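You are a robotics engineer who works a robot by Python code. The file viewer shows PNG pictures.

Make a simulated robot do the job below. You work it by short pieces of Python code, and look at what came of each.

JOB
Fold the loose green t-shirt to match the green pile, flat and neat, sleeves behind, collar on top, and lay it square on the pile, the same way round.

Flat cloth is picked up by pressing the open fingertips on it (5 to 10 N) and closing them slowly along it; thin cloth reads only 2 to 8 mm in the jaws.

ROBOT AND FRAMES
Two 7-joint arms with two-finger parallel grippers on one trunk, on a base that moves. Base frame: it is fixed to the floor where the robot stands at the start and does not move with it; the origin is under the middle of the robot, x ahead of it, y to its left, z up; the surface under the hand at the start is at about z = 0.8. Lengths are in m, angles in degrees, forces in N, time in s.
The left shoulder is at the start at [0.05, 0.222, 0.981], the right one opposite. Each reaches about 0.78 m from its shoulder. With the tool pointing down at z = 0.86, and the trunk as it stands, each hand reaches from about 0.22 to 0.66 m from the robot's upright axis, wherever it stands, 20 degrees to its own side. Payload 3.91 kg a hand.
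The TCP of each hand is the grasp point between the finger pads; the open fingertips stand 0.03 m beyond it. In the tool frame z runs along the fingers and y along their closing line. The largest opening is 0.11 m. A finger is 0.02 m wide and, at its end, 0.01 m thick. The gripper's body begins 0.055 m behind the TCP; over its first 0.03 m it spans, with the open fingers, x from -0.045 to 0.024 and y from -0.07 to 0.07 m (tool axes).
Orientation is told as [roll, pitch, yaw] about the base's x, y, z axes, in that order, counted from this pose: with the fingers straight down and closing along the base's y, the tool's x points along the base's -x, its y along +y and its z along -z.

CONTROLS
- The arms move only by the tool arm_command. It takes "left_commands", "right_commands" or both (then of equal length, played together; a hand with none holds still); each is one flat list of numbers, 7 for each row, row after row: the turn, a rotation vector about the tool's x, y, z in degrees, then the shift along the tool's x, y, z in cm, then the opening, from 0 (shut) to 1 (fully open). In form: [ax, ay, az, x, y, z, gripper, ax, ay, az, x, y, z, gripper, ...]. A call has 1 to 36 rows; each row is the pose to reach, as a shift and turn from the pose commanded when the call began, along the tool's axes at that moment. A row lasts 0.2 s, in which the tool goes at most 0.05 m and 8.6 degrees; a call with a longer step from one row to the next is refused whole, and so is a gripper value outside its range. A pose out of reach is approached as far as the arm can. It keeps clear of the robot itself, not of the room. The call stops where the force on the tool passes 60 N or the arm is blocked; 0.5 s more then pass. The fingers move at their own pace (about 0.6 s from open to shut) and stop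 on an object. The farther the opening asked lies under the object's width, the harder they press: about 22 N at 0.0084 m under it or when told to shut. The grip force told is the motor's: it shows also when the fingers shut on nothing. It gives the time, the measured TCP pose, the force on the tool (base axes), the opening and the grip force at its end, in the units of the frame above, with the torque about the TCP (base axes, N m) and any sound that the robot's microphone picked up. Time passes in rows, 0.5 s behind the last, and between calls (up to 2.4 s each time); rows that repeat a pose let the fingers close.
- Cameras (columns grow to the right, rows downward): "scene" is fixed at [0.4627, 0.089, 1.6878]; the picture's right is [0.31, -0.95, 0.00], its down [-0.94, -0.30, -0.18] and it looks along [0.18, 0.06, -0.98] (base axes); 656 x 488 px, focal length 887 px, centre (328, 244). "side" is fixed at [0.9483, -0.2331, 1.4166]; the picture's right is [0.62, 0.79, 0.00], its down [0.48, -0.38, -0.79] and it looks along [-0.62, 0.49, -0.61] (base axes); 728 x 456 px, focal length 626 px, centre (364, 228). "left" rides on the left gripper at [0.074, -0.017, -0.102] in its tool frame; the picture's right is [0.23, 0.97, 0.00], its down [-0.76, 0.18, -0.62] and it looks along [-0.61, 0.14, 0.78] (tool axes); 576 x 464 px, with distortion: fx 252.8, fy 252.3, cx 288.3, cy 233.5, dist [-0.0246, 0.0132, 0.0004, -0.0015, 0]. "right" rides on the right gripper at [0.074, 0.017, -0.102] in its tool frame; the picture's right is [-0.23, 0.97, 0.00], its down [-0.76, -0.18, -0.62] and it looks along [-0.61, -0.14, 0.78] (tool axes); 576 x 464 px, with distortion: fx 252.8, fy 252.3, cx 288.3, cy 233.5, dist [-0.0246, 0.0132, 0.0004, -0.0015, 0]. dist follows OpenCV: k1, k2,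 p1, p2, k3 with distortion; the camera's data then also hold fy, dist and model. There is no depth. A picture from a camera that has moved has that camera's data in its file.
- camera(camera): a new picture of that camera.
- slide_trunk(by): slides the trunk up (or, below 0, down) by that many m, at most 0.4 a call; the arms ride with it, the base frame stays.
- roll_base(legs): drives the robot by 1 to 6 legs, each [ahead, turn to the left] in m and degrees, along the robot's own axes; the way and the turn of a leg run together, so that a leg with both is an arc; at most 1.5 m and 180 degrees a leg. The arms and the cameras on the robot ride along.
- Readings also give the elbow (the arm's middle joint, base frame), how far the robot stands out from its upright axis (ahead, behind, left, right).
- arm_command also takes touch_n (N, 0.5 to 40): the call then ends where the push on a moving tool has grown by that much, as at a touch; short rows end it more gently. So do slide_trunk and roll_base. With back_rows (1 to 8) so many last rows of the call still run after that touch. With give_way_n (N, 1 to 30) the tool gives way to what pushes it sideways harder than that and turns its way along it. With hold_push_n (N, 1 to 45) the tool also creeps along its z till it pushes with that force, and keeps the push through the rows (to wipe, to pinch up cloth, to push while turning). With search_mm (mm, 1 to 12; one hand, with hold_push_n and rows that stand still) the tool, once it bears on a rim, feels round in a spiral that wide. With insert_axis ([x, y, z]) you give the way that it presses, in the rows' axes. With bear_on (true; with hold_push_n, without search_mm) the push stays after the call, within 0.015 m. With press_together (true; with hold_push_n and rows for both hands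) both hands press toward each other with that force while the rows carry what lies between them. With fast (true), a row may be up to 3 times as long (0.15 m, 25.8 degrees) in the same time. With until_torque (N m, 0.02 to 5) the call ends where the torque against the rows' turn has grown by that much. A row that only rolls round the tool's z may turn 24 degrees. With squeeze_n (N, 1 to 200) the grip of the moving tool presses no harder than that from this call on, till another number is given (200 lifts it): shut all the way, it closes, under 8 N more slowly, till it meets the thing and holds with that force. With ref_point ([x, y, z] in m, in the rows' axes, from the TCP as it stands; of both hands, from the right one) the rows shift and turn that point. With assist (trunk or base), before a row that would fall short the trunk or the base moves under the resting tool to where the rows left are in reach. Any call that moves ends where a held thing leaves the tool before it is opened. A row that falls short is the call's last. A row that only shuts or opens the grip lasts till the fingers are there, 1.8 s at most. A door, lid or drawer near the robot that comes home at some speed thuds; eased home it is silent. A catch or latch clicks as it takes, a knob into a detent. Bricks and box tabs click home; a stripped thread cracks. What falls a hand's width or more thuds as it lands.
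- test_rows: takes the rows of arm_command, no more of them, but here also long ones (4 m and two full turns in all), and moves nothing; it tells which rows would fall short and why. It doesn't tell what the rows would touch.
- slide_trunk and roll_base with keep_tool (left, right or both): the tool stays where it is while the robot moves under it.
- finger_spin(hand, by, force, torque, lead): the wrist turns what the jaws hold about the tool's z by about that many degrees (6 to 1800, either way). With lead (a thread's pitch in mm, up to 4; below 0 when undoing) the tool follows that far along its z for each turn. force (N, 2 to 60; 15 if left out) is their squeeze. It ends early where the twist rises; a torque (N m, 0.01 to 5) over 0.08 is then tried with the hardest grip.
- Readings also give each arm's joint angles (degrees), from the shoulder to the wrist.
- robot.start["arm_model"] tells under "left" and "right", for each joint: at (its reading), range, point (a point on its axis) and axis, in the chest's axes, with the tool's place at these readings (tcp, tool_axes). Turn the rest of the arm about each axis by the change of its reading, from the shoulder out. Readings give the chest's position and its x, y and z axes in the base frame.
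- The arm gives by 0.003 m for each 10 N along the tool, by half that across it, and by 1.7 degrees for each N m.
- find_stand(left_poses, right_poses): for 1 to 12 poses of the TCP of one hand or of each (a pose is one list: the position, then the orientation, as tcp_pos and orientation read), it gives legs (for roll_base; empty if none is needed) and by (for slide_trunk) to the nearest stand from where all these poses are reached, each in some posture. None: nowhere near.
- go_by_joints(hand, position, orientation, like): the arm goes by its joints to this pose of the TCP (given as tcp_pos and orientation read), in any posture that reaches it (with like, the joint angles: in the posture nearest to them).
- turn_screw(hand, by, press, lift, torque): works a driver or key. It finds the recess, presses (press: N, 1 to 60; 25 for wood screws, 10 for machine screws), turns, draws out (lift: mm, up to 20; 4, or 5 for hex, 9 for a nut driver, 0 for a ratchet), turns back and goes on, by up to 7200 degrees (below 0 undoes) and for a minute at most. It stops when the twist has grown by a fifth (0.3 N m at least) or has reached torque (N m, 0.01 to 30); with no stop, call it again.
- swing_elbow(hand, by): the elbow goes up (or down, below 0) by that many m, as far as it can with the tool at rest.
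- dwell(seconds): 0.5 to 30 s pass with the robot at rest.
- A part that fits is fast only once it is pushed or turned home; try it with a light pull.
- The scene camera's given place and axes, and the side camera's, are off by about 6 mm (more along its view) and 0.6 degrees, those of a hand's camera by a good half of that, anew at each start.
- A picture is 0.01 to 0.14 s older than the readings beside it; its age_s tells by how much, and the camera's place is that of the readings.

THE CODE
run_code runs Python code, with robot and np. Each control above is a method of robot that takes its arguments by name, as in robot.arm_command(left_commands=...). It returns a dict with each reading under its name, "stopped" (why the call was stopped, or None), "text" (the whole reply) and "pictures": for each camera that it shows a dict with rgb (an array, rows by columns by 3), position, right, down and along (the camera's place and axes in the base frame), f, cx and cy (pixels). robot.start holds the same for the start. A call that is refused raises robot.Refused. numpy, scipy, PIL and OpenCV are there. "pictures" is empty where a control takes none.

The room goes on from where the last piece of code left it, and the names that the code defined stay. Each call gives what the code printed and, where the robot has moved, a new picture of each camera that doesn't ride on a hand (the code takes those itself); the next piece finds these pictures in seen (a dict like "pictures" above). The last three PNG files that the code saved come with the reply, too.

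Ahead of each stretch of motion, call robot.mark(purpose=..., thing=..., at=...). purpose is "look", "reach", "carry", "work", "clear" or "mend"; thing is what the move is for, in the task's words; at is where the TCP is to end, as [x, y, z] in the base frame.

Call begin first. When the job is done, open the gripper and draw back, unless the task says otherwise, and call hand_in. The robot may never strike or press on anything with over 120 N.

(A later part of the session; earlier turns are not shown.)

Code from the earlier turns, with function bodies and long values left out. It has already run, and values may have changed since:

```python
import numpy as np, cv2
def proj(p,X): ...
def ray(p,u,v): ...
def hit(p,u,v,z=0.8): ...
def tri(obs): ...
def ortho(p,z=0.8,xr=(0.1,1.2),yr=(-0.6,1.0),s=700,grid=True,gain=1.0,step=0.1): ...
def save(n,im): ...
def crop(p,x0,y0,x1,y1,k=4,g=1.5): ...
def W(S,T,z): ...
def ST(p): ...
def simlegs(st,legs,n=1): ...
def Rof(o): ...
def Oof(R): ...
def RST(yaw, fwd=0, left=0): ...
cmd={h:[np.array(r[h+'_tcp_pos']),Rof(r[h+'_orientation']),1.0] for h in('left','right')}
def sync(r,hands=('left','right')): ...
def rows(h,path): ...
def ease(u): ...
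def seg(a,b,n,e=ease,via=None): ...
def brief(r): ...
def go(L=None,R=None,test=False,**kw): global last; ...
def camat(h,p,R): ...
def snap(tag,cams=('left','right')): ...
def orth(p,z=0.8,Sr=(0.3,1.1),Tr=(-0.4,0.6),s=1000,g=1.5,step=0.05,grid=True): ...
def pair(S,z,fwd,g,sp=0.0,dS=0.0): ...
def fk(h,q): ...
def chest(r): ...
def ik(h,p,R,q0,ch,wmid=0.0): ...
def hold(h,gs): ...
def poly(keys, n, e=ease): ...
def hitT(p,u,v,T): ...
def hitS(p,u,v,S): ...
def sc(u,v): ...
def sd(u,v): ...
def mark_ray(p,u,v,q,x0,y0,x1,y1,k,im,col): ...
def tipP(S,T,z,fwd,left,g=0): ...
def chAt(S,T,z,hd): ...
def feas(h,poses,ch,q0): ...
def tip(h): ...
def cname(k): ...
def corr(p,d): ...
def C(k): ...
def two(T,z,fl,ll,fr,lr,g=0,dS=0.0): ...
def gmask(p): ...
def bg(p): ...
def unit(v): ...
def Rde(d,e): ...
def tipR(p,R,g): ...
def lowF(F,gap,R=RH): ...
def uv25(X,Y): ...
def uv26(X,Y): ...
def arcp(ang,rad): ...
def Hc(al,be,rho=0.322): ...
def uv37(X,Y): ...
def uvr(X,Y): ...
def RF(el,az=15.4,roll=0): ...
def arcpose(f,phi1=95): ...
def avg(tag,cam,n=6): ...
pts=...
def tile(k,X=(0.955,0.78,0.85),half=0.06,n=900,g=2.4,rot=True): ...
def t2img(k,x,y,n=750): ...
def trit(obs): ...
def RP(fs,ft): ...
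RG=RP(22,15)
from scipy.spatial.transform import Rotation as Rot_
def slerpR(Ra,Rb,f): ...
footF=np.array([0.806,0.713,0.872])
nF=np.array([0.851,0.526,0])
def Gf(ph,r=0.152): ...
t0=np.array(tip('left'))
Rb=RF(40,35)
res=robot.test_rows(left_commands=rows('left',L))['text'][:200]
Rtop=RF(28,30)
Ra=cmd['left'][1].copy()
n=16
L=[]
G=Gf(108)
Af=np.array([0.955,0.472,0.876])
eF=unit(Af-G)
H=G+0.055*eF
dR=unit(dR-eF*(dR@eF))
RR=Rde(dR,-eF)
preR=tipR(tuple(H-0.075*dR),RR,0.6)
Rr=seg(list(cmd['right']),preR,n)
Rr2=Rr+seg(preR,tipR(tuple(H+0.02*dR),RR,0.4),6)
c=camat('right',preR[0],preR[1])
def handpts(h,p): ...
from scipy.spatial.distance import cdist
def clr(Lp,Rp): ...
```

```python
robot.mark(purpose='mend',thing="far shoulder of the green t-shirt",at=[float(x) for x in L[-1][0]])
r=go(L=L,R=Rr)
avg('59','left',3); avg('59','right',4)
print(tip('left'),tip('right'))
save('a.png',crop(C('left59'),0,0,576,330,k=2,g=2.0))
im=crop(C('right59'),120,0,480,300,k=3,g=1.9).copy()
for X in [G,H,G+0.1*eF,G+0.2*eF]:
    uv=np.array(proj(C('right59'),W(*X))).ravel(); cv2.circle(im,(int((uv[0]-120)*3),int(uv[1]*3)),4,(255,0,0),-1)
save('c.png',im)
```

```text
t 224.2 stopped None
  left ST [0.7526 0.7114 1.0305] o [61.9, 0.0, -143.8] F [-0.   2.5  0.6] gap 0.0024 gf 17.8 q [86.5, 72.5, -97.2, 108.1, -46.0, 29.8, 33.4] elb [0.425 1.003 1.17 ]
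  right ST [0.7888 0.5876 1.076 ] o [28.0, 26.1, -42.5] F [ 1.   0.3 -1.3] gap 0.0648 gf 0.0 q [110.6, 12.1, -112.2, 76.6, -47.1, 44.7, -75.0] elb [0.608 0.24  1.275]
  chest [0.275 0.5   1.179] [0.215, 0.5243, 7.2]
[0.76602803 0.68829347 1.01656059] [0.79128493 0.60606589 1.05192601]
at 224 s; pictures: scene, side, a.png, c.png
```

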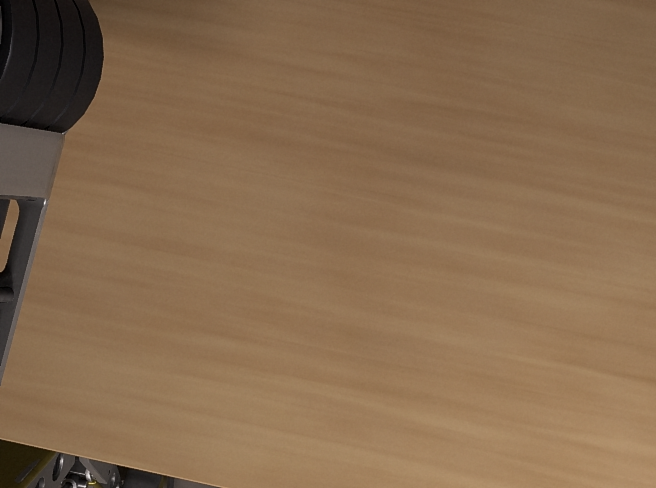

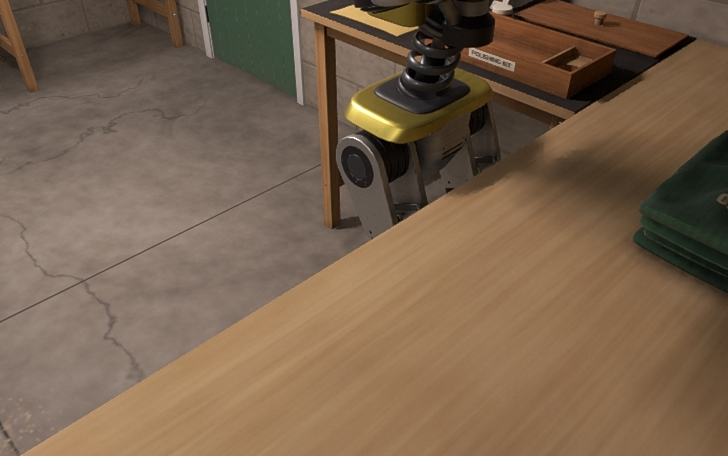

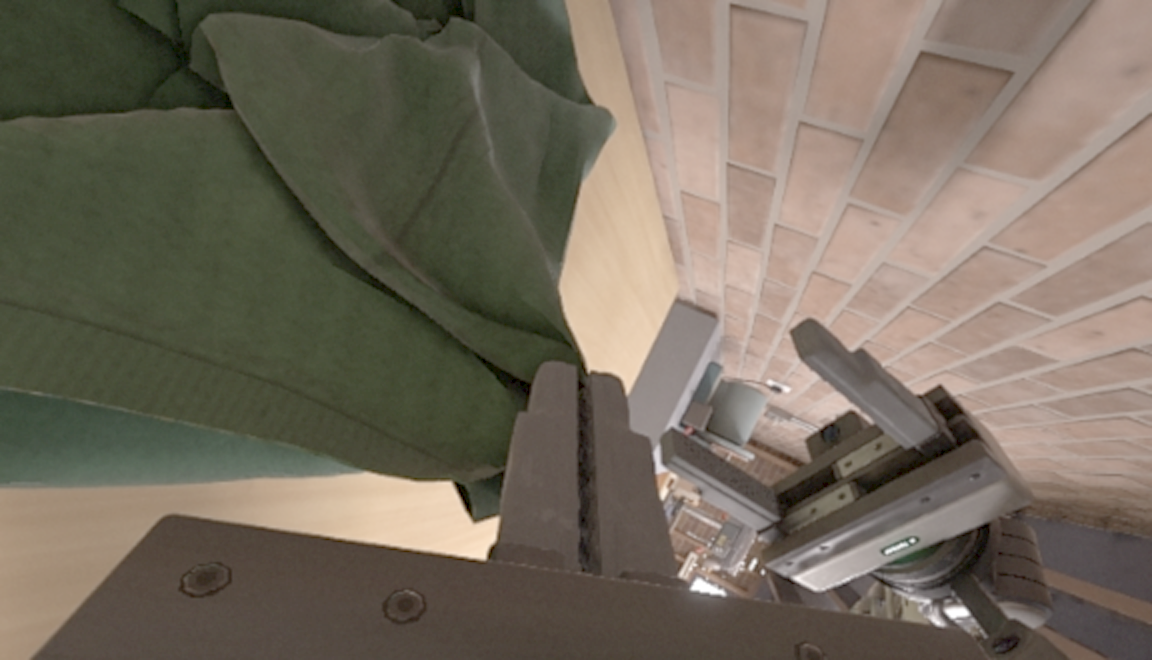

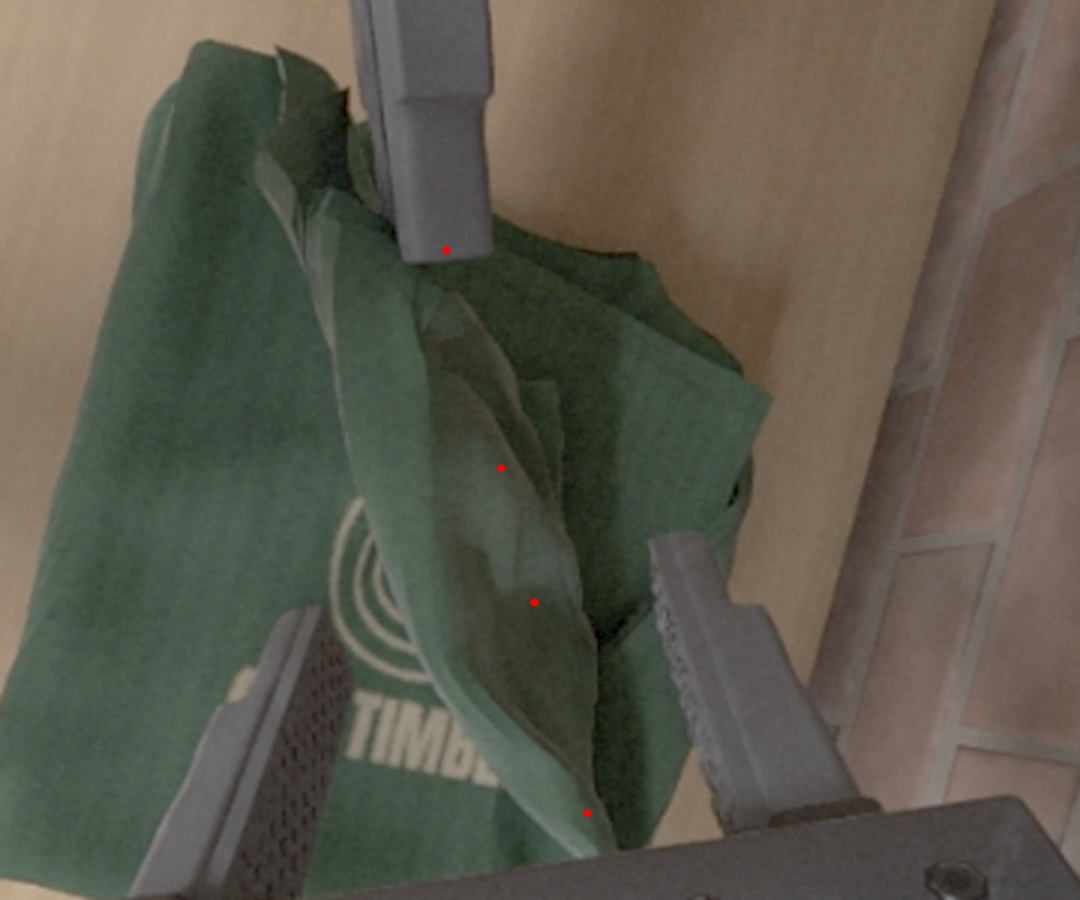

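```python
cl=C('left59'); cr=C('right59')
im=crop(cr,200,50,350,290,k=5,g=2.0).copy()
Ts=[0.68,0.66,0.64,0.62,0.60,0.58,0.56]
cols=[(255,0,0),(255,128,0),(255,255,0),(0,255,0),(0,255,255),(0,0,255),(255,0,255)]
for (x,y) in [(574,335),(561,300),(560,270),(566,240),(582,180)]:
    out=[]
    for T,col in zip(Ts,cols):
        X=np.array(hitT(cl,x/2,y/2,T)); out.append(np.round(X,3).tolist())
        uv=np.array(proj(cr,W(*X))).ravel(); cv2.circle(im,(int((uv[0]-200)*5),int((uv[1]-50)*5)),3,col,-1)
    print((x,y),out)
save('a.png',im)
im=crop(cl,160,0,340,230,k=5,g=2.3).copy()
for X in [G,H,G+0.1*eF,G+0.2*eF,Af]:
    uv=np.array(proj(cl,W(*X))).ravel(); cv2.circle(im,(int((uv[0]-160)*5),int(uv[1]*5)),4,(255,0,0),-1)
save('b.png',im)
```

```text
(574, 335) [[0.782, 0.68, 1.003], [0.783, 0.66, 0.996], [0.785, 0.64, 0.988], [0.787, 0.62, 0.981], [0.789, 0.6, 0.973], [0.791, 0.58, 0.965], [0.793, 0.56, 0.958]]
(561, 300) [[0.79, 0.68, 0.995], [0.793, 0.66, 0.986], [0.796, 0.64, 0.977], [0.799, 0.62, 0.968], [0.801, 0.6, 0.96], [0.804, 0.58, 0.951], [0.807, 0.56, 0.942]]
(560, 270) [[0.798, 0.68, 0.99], [0.802, 0.66, 0.981], [0.806, 0.64, 0.971], [0.81, 0.62, 0.962], [0.814, 0.6, 0.953], [0.818, 0.58, 0.943], [0.822, 0.56, 0.934]]
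(566, 240) [[0.807, 0.68, 0.988], [0.812, 0.66, 0.978], [0.818, 0.64, 0.969], [0.823, 0.62, 0.959], [0.828, 0.6, 0.949], [0.833, 0.58, 0.94], [0.838, 0.56, 0.93]]
(582, 180) [[0.826, 0.68, 0.985], [0.833, 0.66, 0.975], [0.841, 0.64, 0.965], [0.849, 0.62, 0.954], [0.856, 0.6, 0.944], [0.864, 0.58, 0.934], [0.871, 0.56, 0.924]]
at 224 s; pictures: a.png, b.png
```

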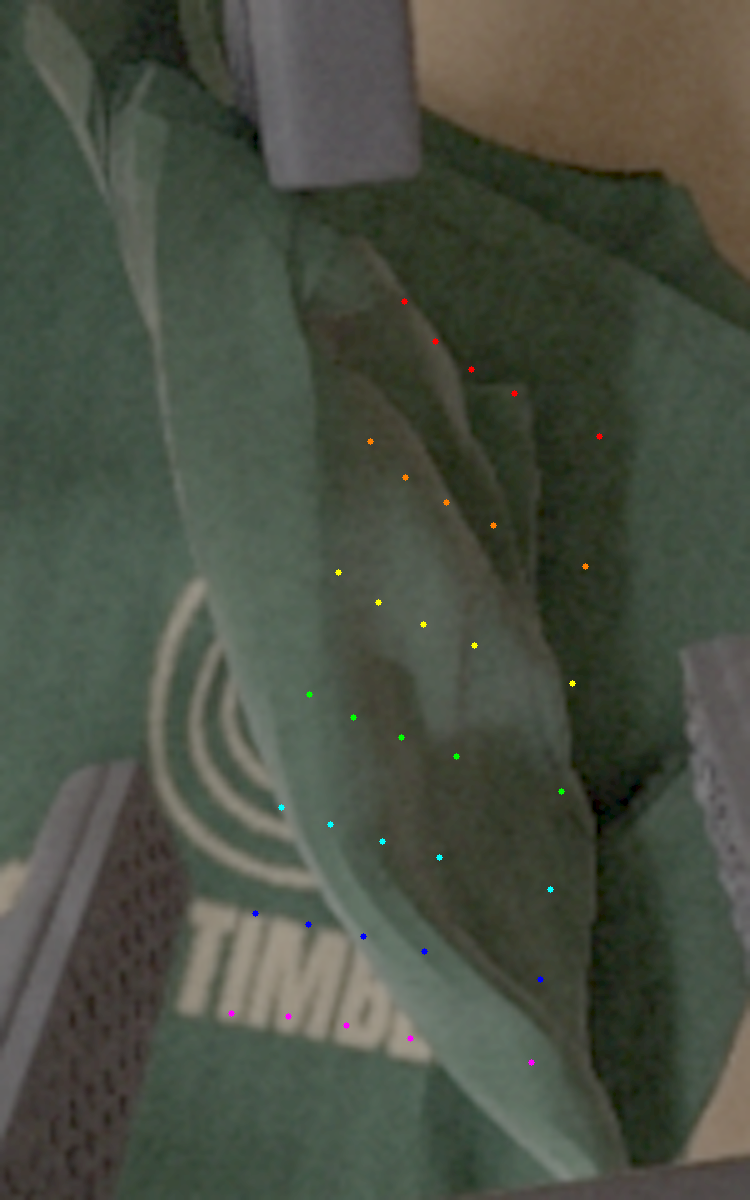

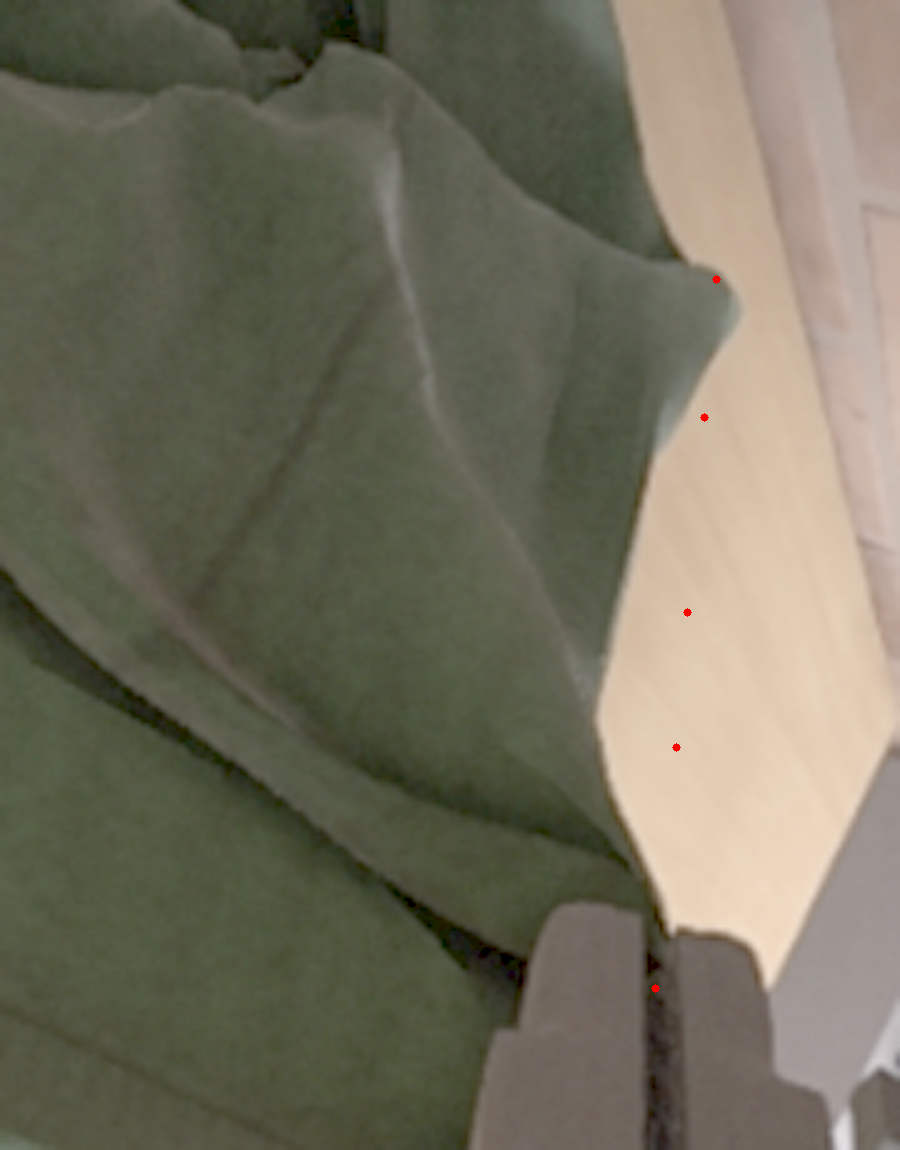

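```python
e2=unit(np.array([0.38,-0.81,-0.45]))
d2=unit(np.array([0.10,0.55,-0.83])); d2=unit(d2-e2*(d2@e2))
RR2=Rde(d2,-e2)
ent=np.array([0.776,0.640,0.985])
gR=tipR(tuple(ent+0.023*d2),RR2,0.48)
above=tipR(tuple(ent-0.03*d2),RR2,0.52)
Rr=poly([list(cmd['right']),above,gR],8)
for g in [0.33,0.18,0.0,0.0,0.0]: Rr.append([gR[0].copy(),RR2,g])
res=robot.test_rows(right_commands=rows('right',Rr))['text'][:300]; print(res,d2)
cc=clr([cmd['left']]*len(Rr),Rr); print(cc)
if 'every row is in reach' in res and min(cc)>0.025:
    robot.mark(purpose='mend',thing="lifted far side fold of the green t-shirt",at=[float(x) for x in gR[0]])
    r=go(R=Rr)
    avg('60','left',3); avg('60','right',3)
    save('a.png',crop(C('left60'),0,0,576,330,k=2,g=2.0))
    save('c.png',crop(C('right60'),120,0,480,300,k=3,g=1.9))
```

```text
every row is in reach [ 0.11286739  0.52247773 -0.84514967]
[0.076, 0.066, 0.057, 0.051, 0.048, 0.048, 0.043, 0.039, 0.039, 0.039, 0.039, 0.039, 0.039]
t 228.3 stopped None
  left ST [0.7524 0.7112 1.0306] o [61.9, 0.0, -143.8] F [0.4 2.7 0.5] gap 0.0024 gf 17.7 q [86.4, 72.5, -97.2, 108.1, -45.9, 29.7, 33.2] elb [0.425 1.003 1.171]
  right ST [0.7755 0.6369 0.9907] o [18.8, 26.6, -58.7] F [ 1.2  1.1 -1.7] gap 0.0042 gf 22.8 q [106.9, -1.2, -122.0, 71.6, -48.1, 36.2, -56.4] elb [0.616 0.307 1.256]
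  chest [0.275 0.5   1.18 ] [0.215, 0.5243, 7.2]
at 228 s; pictures: scene, side, a.png, c.png
```

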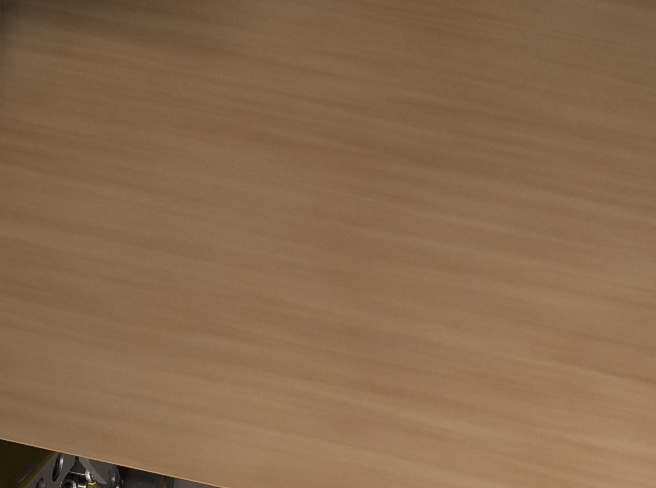

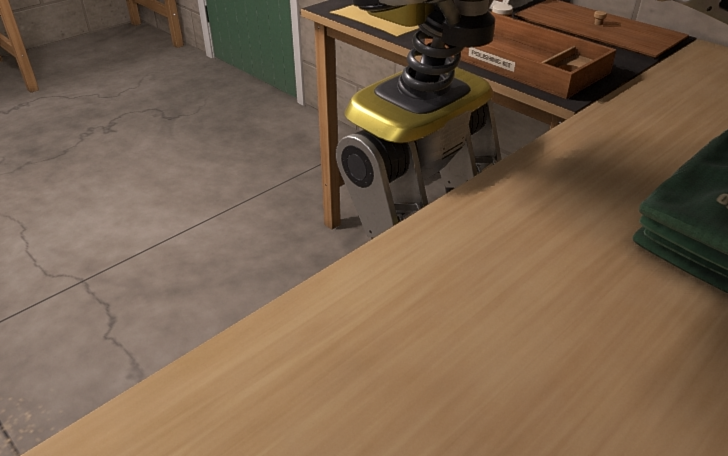

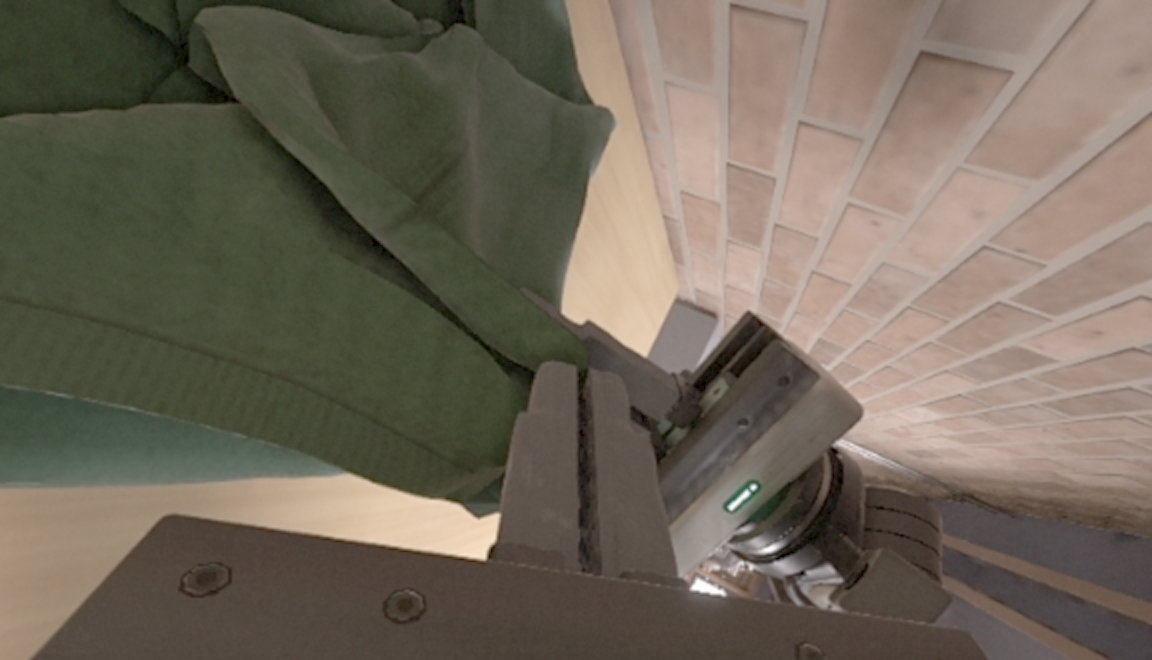

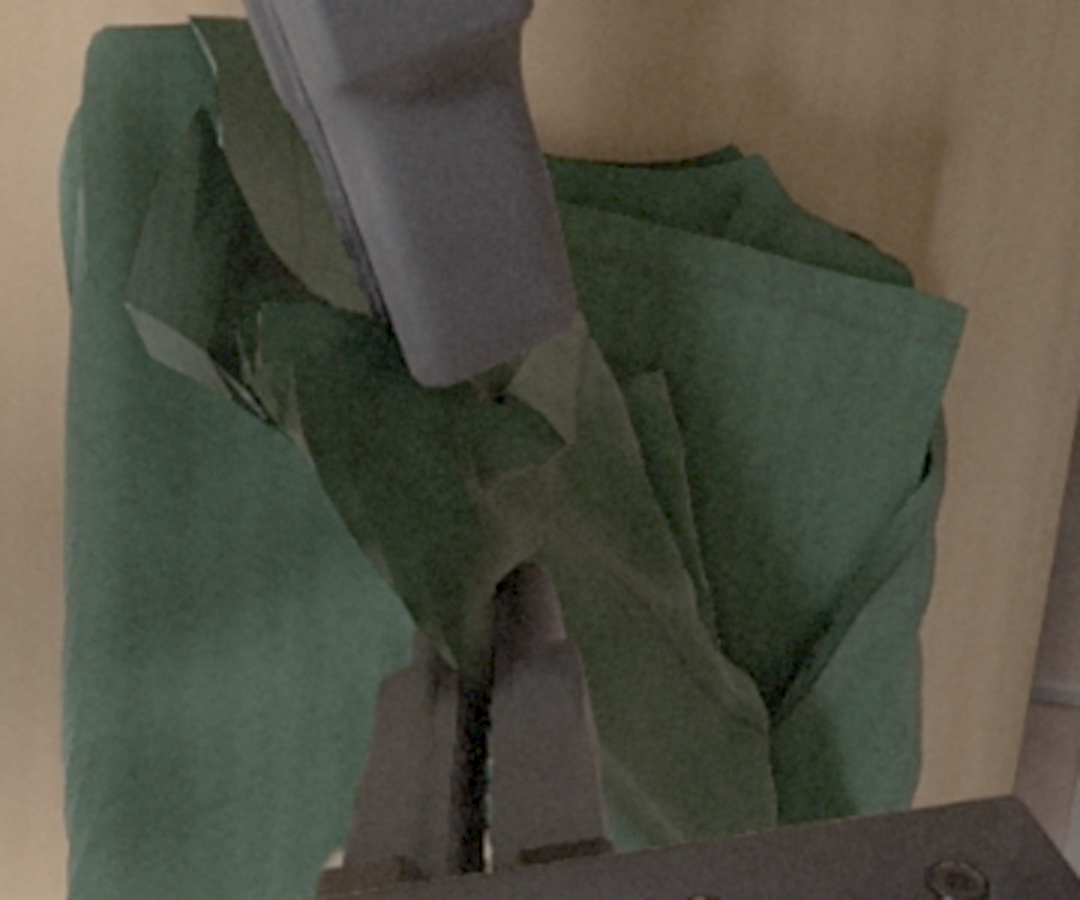

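```python
def tr(obs):
    X,res=tri([(C(k),u,v) for k,u,v in obs]); return np.round(ST(X),4),np.round(res,1).tolist()
tl=[]
for k in ['left55','left57','left58','left35']:
    c=C(k); uv=np.array(proj(c,W(0.965,0.77,0.83))).ravel(); x0,y0=int(uv[0]-35),int(uv[1]-35)
    im=crop(c,x0,y0,x0+70,y0+70,k=9,g=2.3).copy(); cv2.putText(im,f'{k} {x0},{y0}',(5,20),0,0.6,(255,255,0),2); tl.append(im); print(k,x0,y0,np.round(ST(c['position']),3))
save('a.png',np.vstack([np.hstack(tl[:2]),np.hstack(tl[2:])]))
save('b.png',orth(C('right60'),0.86,(0.78,1.0),(0.55,0.86),3500,g=2.0,step=0.02))
```

```text
left55 258 107 [0.953 0.846 1.037]
left57 275 121 [0.961 0.85  1.006]
left58 185 50 [0.917 0.916 1.012]
left35 216 114 [0.906 0.942 0.908]
at 228 s; pictures: a.png, b.png
```

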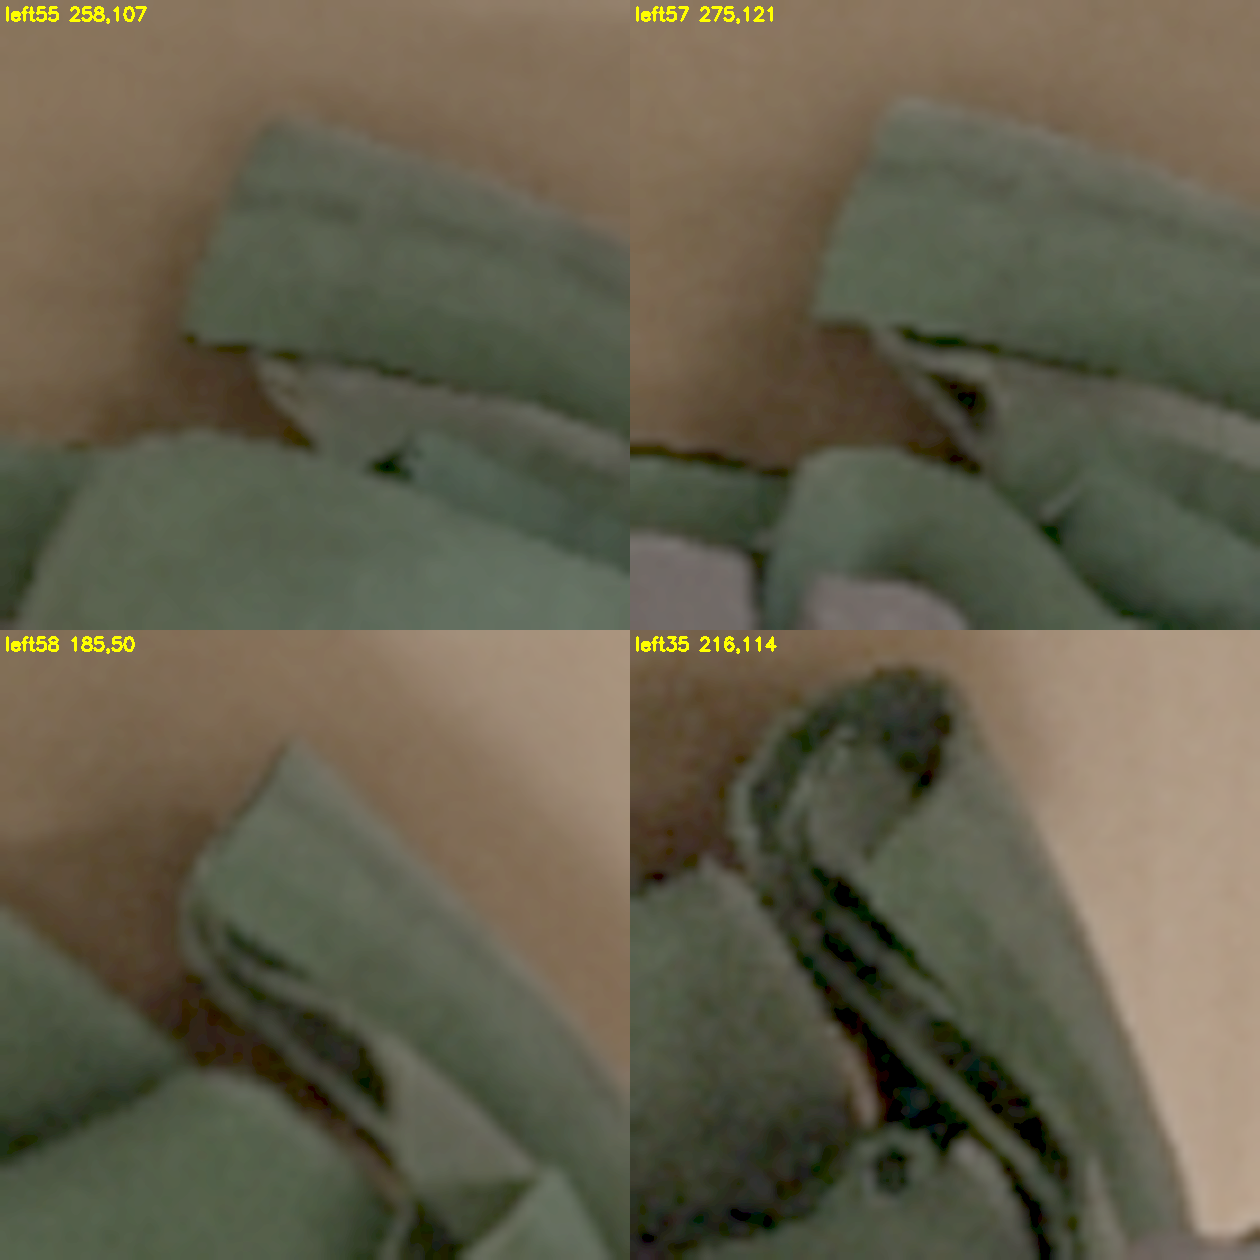

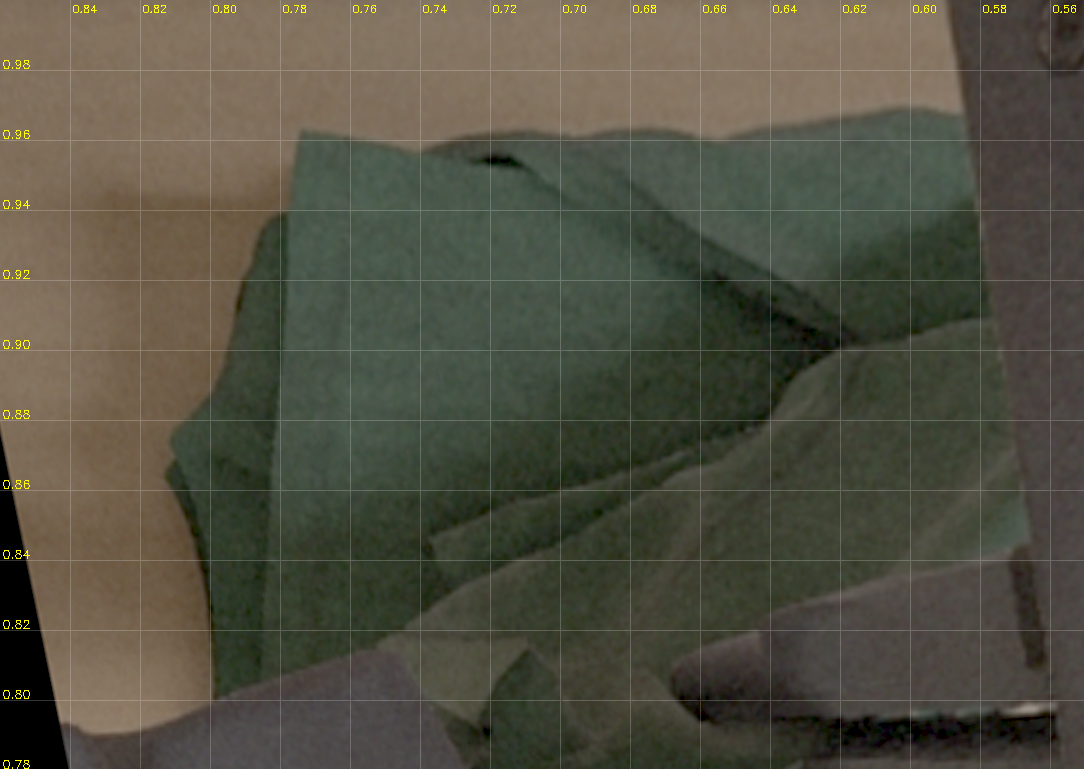

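```python
print('corner',tr([('left55',258+187/9,107+335/9),('left57',275+(812-630)/9,121+315/9),('left58',185+200/9,50+(895-630)/9),('left35',216+(868-630)/9,114+(860-630)/9)]))
print('outer',tr([('left55',258+268/9,107+122/9),('left57',275+(895-630)/9,121+100/9),('left58',185+292/9,50+(738-630)/9),('left35',216+(940-630)/9,114+(680-630)/9)]))
def rr2(x,y): return (120+x/3,y/3)
print('kink',tr([('left58',60+560/3,20+270/3),('right60',*rr2(965,310)),('right59',*rr2(771,398))]))
print('cross',tr([('left58',60+648/3,20+408/3),('right60',*rr2(922,478)),('right59',*rr2(732,508))]))
a=list(cmd['left'])
for fs,ft,tp in [(24,15,(0.975,0.775,0.83)),(28,15,(0.975,0.775,0.83)),(28,0,(0.975,0.775,0.83)),(24,0,(0.975,0.775,0.83)),(30,10,(0.975,0.775,0.83)),(22,10,(0.965,0.745,0.845))]:
    e=tipR(tp,RP(fs,ft),0.25)
    L=poly([a,tipR((0.80,0.78,1.02),RF(35,30),0.25),tipR((0.95,0.79,0.92),RP(fs,ft),0.25),e],22)
    print(fs,ft,tp,robot.test_rows(left_commands=rows('left',L))['text'][:260])
```

```text
corner (array([0.9622, 0.7801, 0.8249]), [[0.9, -0.8], [-0.6, 0.7], [-0.7, -1.4], [-0.2, 1.3]])
outer (array([0.9815, 0.7725, 0.8141]), [[0.9, 1.4], [-0.3, 0.0], [-0.4, -2.4], [0.1, 0.7]])
kink (array([0.9568, 0.7705, 0.867 ]), [[-0.0, 0.1], [0.3, -0.5], [-0.2, 0.3]])
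cross (array([0.9479, 0.71  , 0.8686]), [[0.6, -0.4], [1.1, -0.1], [-1.2, -0.2]])
24 15 (0.975, 0.775, 0.83) left hand would fall short: row 21, 22 (row 21: the arm is stretched; short by 0.009 m and 0.0 degrees; the last pose is in reach with the trunk moved by -0.05 m; with assist the robot looks for a place from which the rows are in reach)
28 15 (0.975, 0.775, 0.83) every row is in reach
28 0 (0.975, 0.775, 0.83) every row is in reach
24 0 (0.975, 0.775, 0.83) every row is in reach
30 10 (0.975, 0.775, 0.83) every row is in reach
22 10 (0.965, 0.745, 0.845) every row is in reach
at 228 s; pictures: scene, side
```

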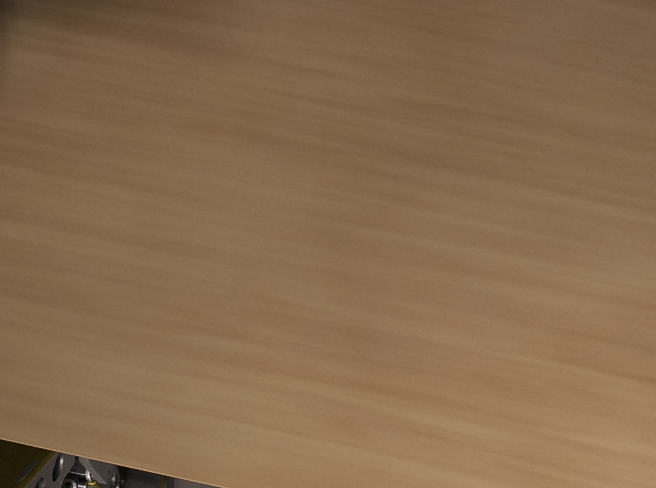

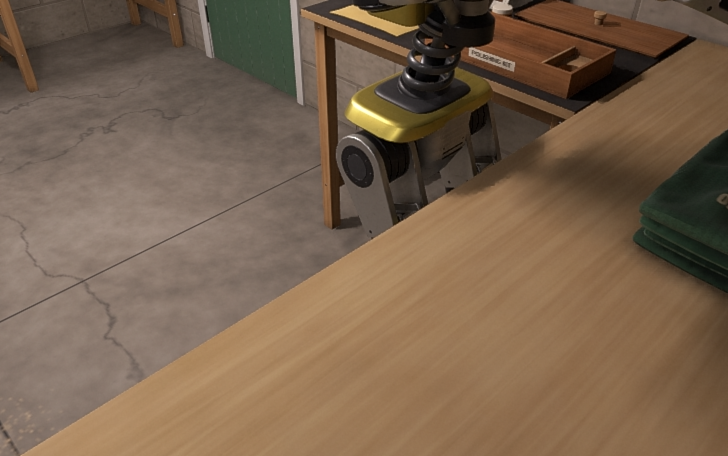

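```python
a=list(cmd['left']); dv=a[1][:,2]
RC=RP(29,9)
gC=tipR((0.982,0.774,0.826),RC,0.2)
preC=[gC[0]-RC[:,2]*0.03+np.array([0,0,0.035]),RC,0.24]
k0=[a[0]-dv*0.004,a[1],0.22]; k1=[a[0]-dv*0.035,a[1],0.26]
k2=tipR((0.85,0.79,1.0),slerpR(a[1],RC,0.5),0.26)
L=[[a[0].copy(),a[1],0.18],k0]+poly([k0,k1,k2,preC],17)
res=robot.test_rows(left_commands=rows('left',L+seg(preC,gC,5)))['text'][:300]; print(res)
cc=clr(L,[cmd['right']]*len(L)); print(cc)
print([np.round(ST(p[0]+p[1][:,2]*0.03),3).tolist() for p in L])
if 'every row is in reach' in res and min(cc)>0.025:
    robot.mark(purpose='mend',thing="hanging flap corner of the green t-shirt",at=[float(x) for x in preC[0]])
    r=go(L=L)
    avg('61','left',3); avg('61','right',3)
    save('a.png',crop(C('left61'),150,60,576,290,k=3,g=2.2))
    save('c.png',crop(C('right61'),120,0,480,300,k=3,g=1.9))
```

```text
every row is in reach
[0.039, 0.043, 0.054, 0.067, 0.072, 0.072, 0.073, 0.072, 0.076, 0.085, 0.093, 0.096, 0.101, 0.1, 0.097, 0.099, 0.1, 0.101, 0.105]
[[0.766, 0.688, 1.017], [0.764, 0.691, 1.018], [0.759, 0.7, 1.024], [0.753, 0.71, 1.03], [0.758, 0.721, 1.03], [0.773, 0.732, 1.025], [0.789, 0.744, 1.02], [0.807, 0.757, 1.014], [0.825, 0.771, 1.008], [0.844, 0.785, 1.002], [0.861, 0.789, 0.989], [0.878, 0.787, 0.973], [0.894, 0.785, 0.957], [0.91, 0.784, 0.942], [0.924, 0.782, 0.928], [0.938, 0.781, 0.915], [0.95, 0.78, 0.904], [0.96, 0.779, 0.894], [0.968, 0.778, 0.887]]
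t 232.8 stopped None
  left ST [0.9525 0.7832 0.9118] o [10.1, 28.1, -169.2] F [-0.4  0.9  0.9] gap 0.0273 gf 0.2 q [85.6, 29.2, -106.8, 44.9, -77.5, 44.4, 15.0] elb [0.588 0.857 1.152]
  right ST [0.7754 0.637  0.9908] o [18.8, 26.6, -58.7] F [ 1.5  0.9 -1.5] gap 0.0042 gf 22.0 q [107.3, -1.3, -122.3, 71.6, -47.4, 36.2, -56.7] elb [0.616 0.307 1.257]
  chest [0.275 0.501 1.179] [0.215, 0.5243, 7.3]
at 233 s; pictures: scene, side, a.png, c.png
```

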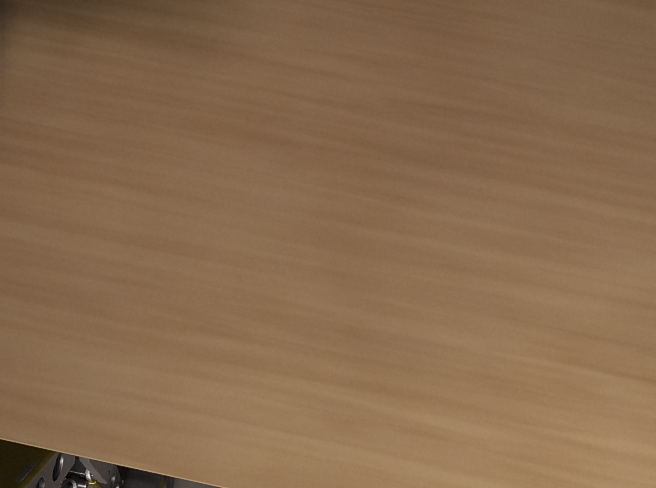

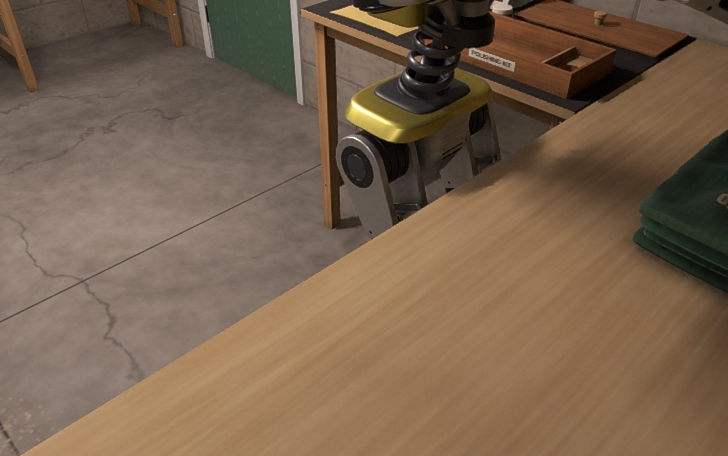

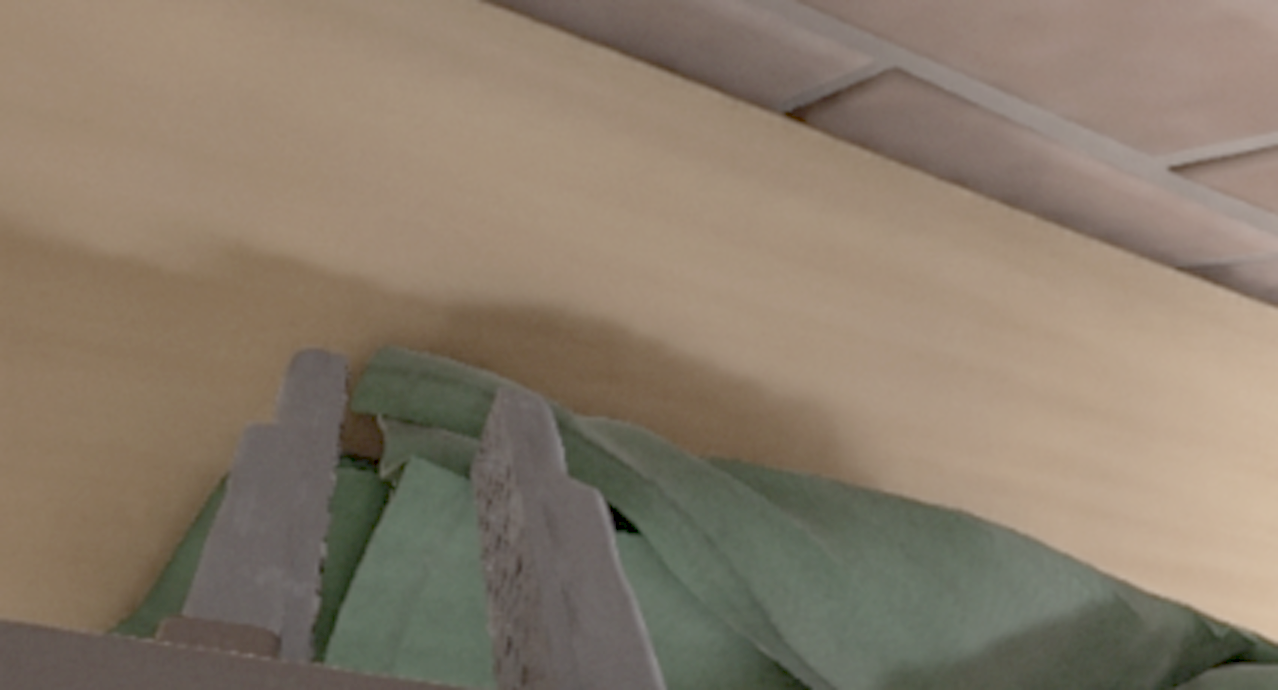

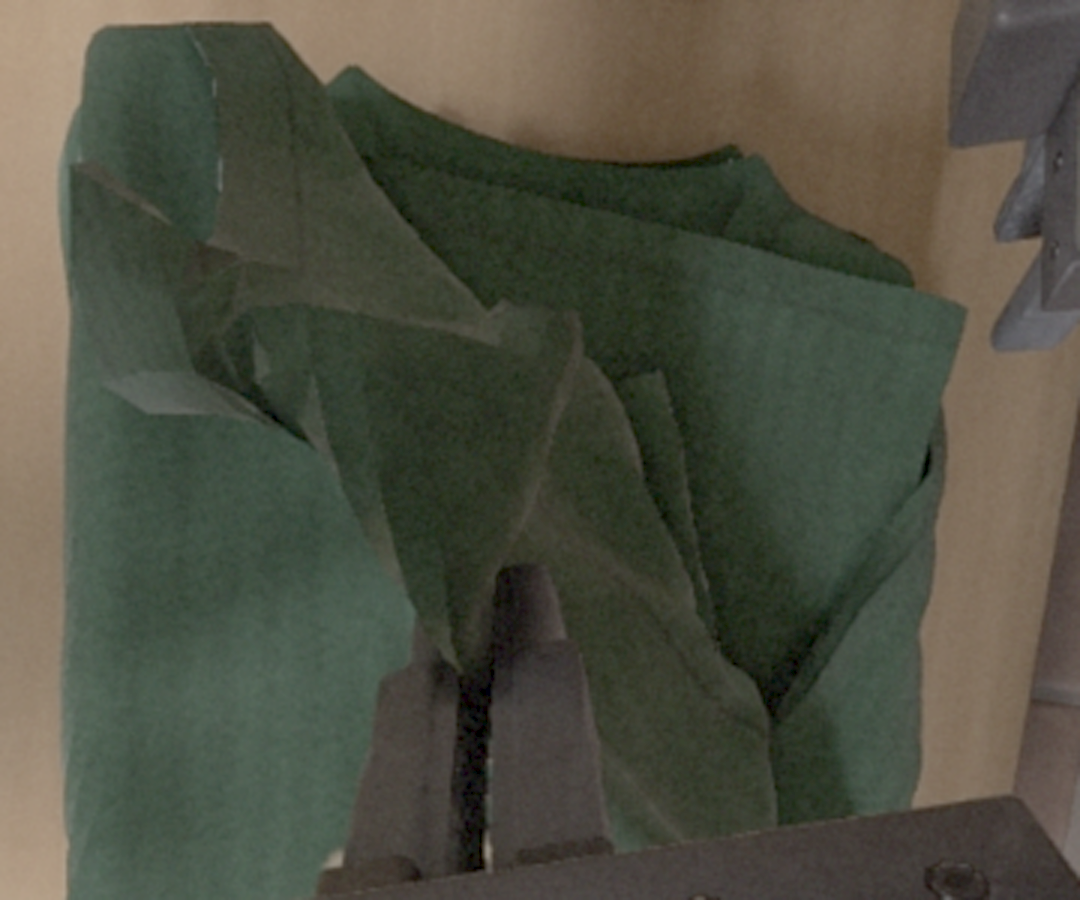

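```python
c=C('left61')
for X in [(0.9622,0.7801,0.8249),(0.9815,0.7725,0.8141),(0.9568,0.7705,0.867)]:
    print((np.array(proj(c,W(*X))).ravel()-[150,60])*3)
gC=tipR((0.982,0.775,0.8265),RC,0.2)
k=[gC[0]-RC[:,2]*0.012+np.array([0,0,0.02]),RC,0.21]
L=poly([list(cmd['left']),k,gC],7)
res=robot.test_rows(left_commands=rows('left',L))['text'][:300]; print(res)
if 'every row is in reach' in res:
    robot.mark(purpose='mend',thing="hanging flap corner of the green t-shirt",at=[float(x) for x in gC[0]])
    r=go(L=L)
    avg('62','left',3)
    save('a.png',crop(C('left62'),220,110,420,270,k=6,g=2.2))
```

```text
[347.90440813 409.04025218]
[379.57072418 343.96104635]
[418.29048231 453.91073673]
every row is in reach
t 234.7 stopped None
  left ST [0.967  0.7795 0.8533] o [10.3, 28.0, -169.1] F [0.1 0.5 4.6] gap 0.0213 gf 0.1 q [75.6, 16.7, -100.0, 19.6, -70.9, 43.8, -1.7] elb [0.601 0.795 1.103]
  right ST [0.7754 0.6368 0.9908] o [18.8, 26.6, -58.7] F [ 1.5  0.9 -1.5] gap 0.0042 gf 22.0 q [107.3, -1.3, -122.4, 71.6, -47.4, 36.1, -56.7] elb [0.616 0.307 1.257]
  chest [0.275 0.5   1.179] [0.215, 0.5243, 7.2]
at 235 s; pictures: scene, side, a.png
```

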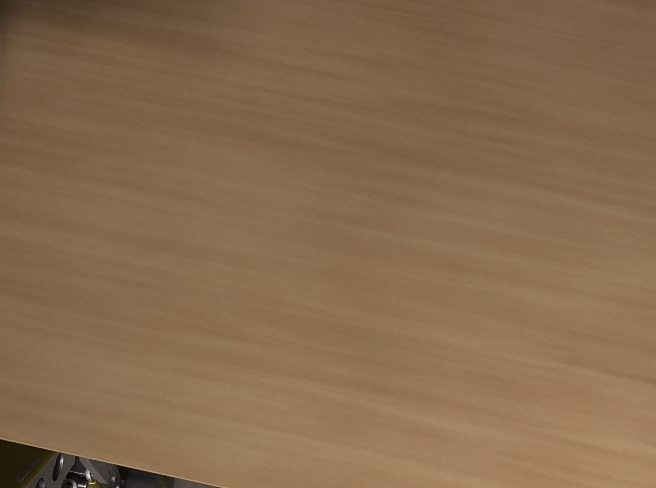

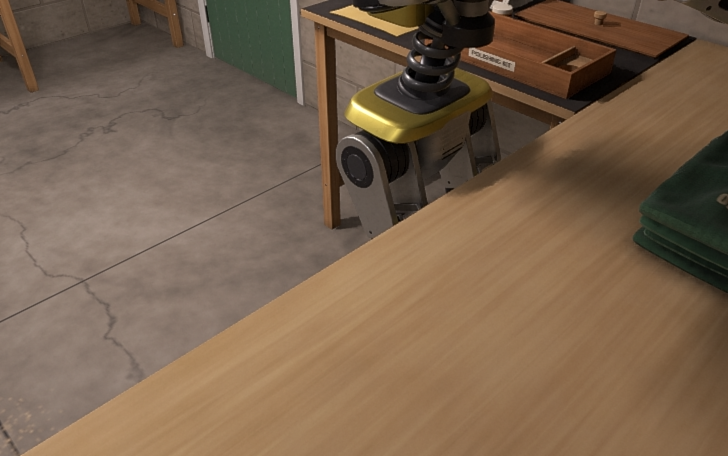

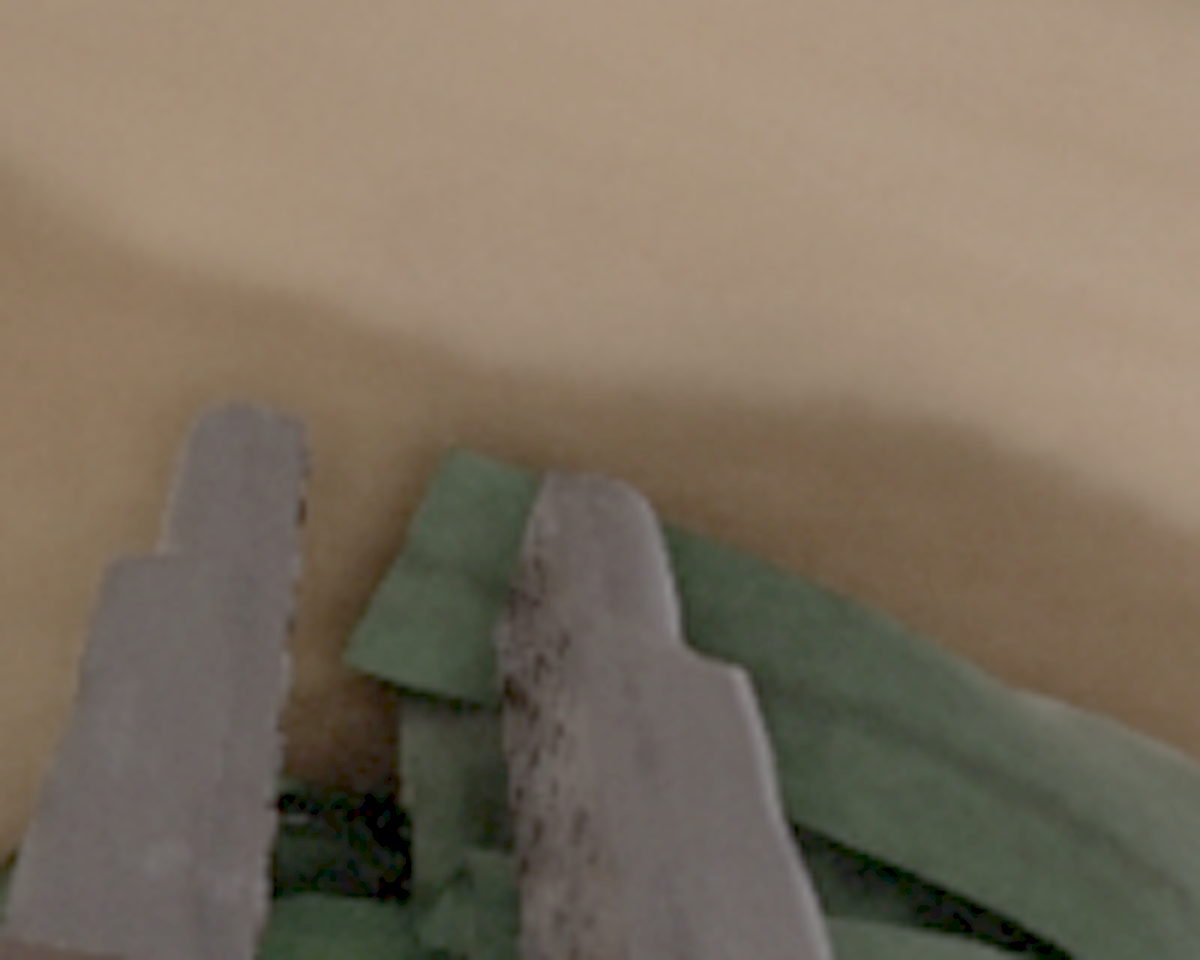

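```python
a=list(cmd['left']); b=tipR((0.982,0.7725,0.8262),RC,0.0)
L=[[a[0]+(b[0]-a[0])*f,RC,g] for f,g in [(0.4,0.13),(0.8,0.06),(1,0),(1,0),(1,0)]]
robot.mark(purpose='mend',thing="hanging flap corner of the green t-shirt",at=[float(x) for x in b[0]])
r=go(L=L)
avg('63','left',2)
save('a.png',crop(C('left63'),220,110,420,270,k=5,g=2.2))
if r['left_finger_gap']>0.0008:
    e=tipR((0.984,0.774,0.872),RP(28,10),0.0)
    L=seg(list(cmd['left']),e,5)
    res=robot.test_rows(left_commands=rows('left',L))['text'][:300]; print(res)
    robot.mark(purpose='mend',thing="hanging flap corner of the green t-shirt",at=[float(x) for x in e[0]])
    r=go(L=L)
    avg('64','left',3); avg('64','right',3)
    save('b.png',crop(C('left64'),150,60,576,290,k=3,g=2.2))
    save('c.png',crop(C('right64'),240,0,560,300,k=3,g=1.9))
```

```text
t 240.7 stopped None
  left ST [0.9666 0.7771 0.852 ] o [9.9, 27.9, -169.2] F [-1.2  1.   1.1] gap 0.0 gf 0.5 q [75.7, 16.7, -100.5, 20.4, -71.5, 43.7, -0.6] elb [0.601 0.795 1.103]
  right ST [0.7755 0.6368 0.9907] o [18.8, 26.6, -58.7] F [ 1.5  0.8 -1.5] gap 0.0042 gf 22.1 q [107.3, -1.3, -122.3, 71.6, -47.4, 36.2, -56.7] elb [0.616 0.307 1.257]
  chest [0.275 0.5   1.179] [0.215, 0.5243, 7.2]
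at 241 s; pictures: scene, side, a.png
```

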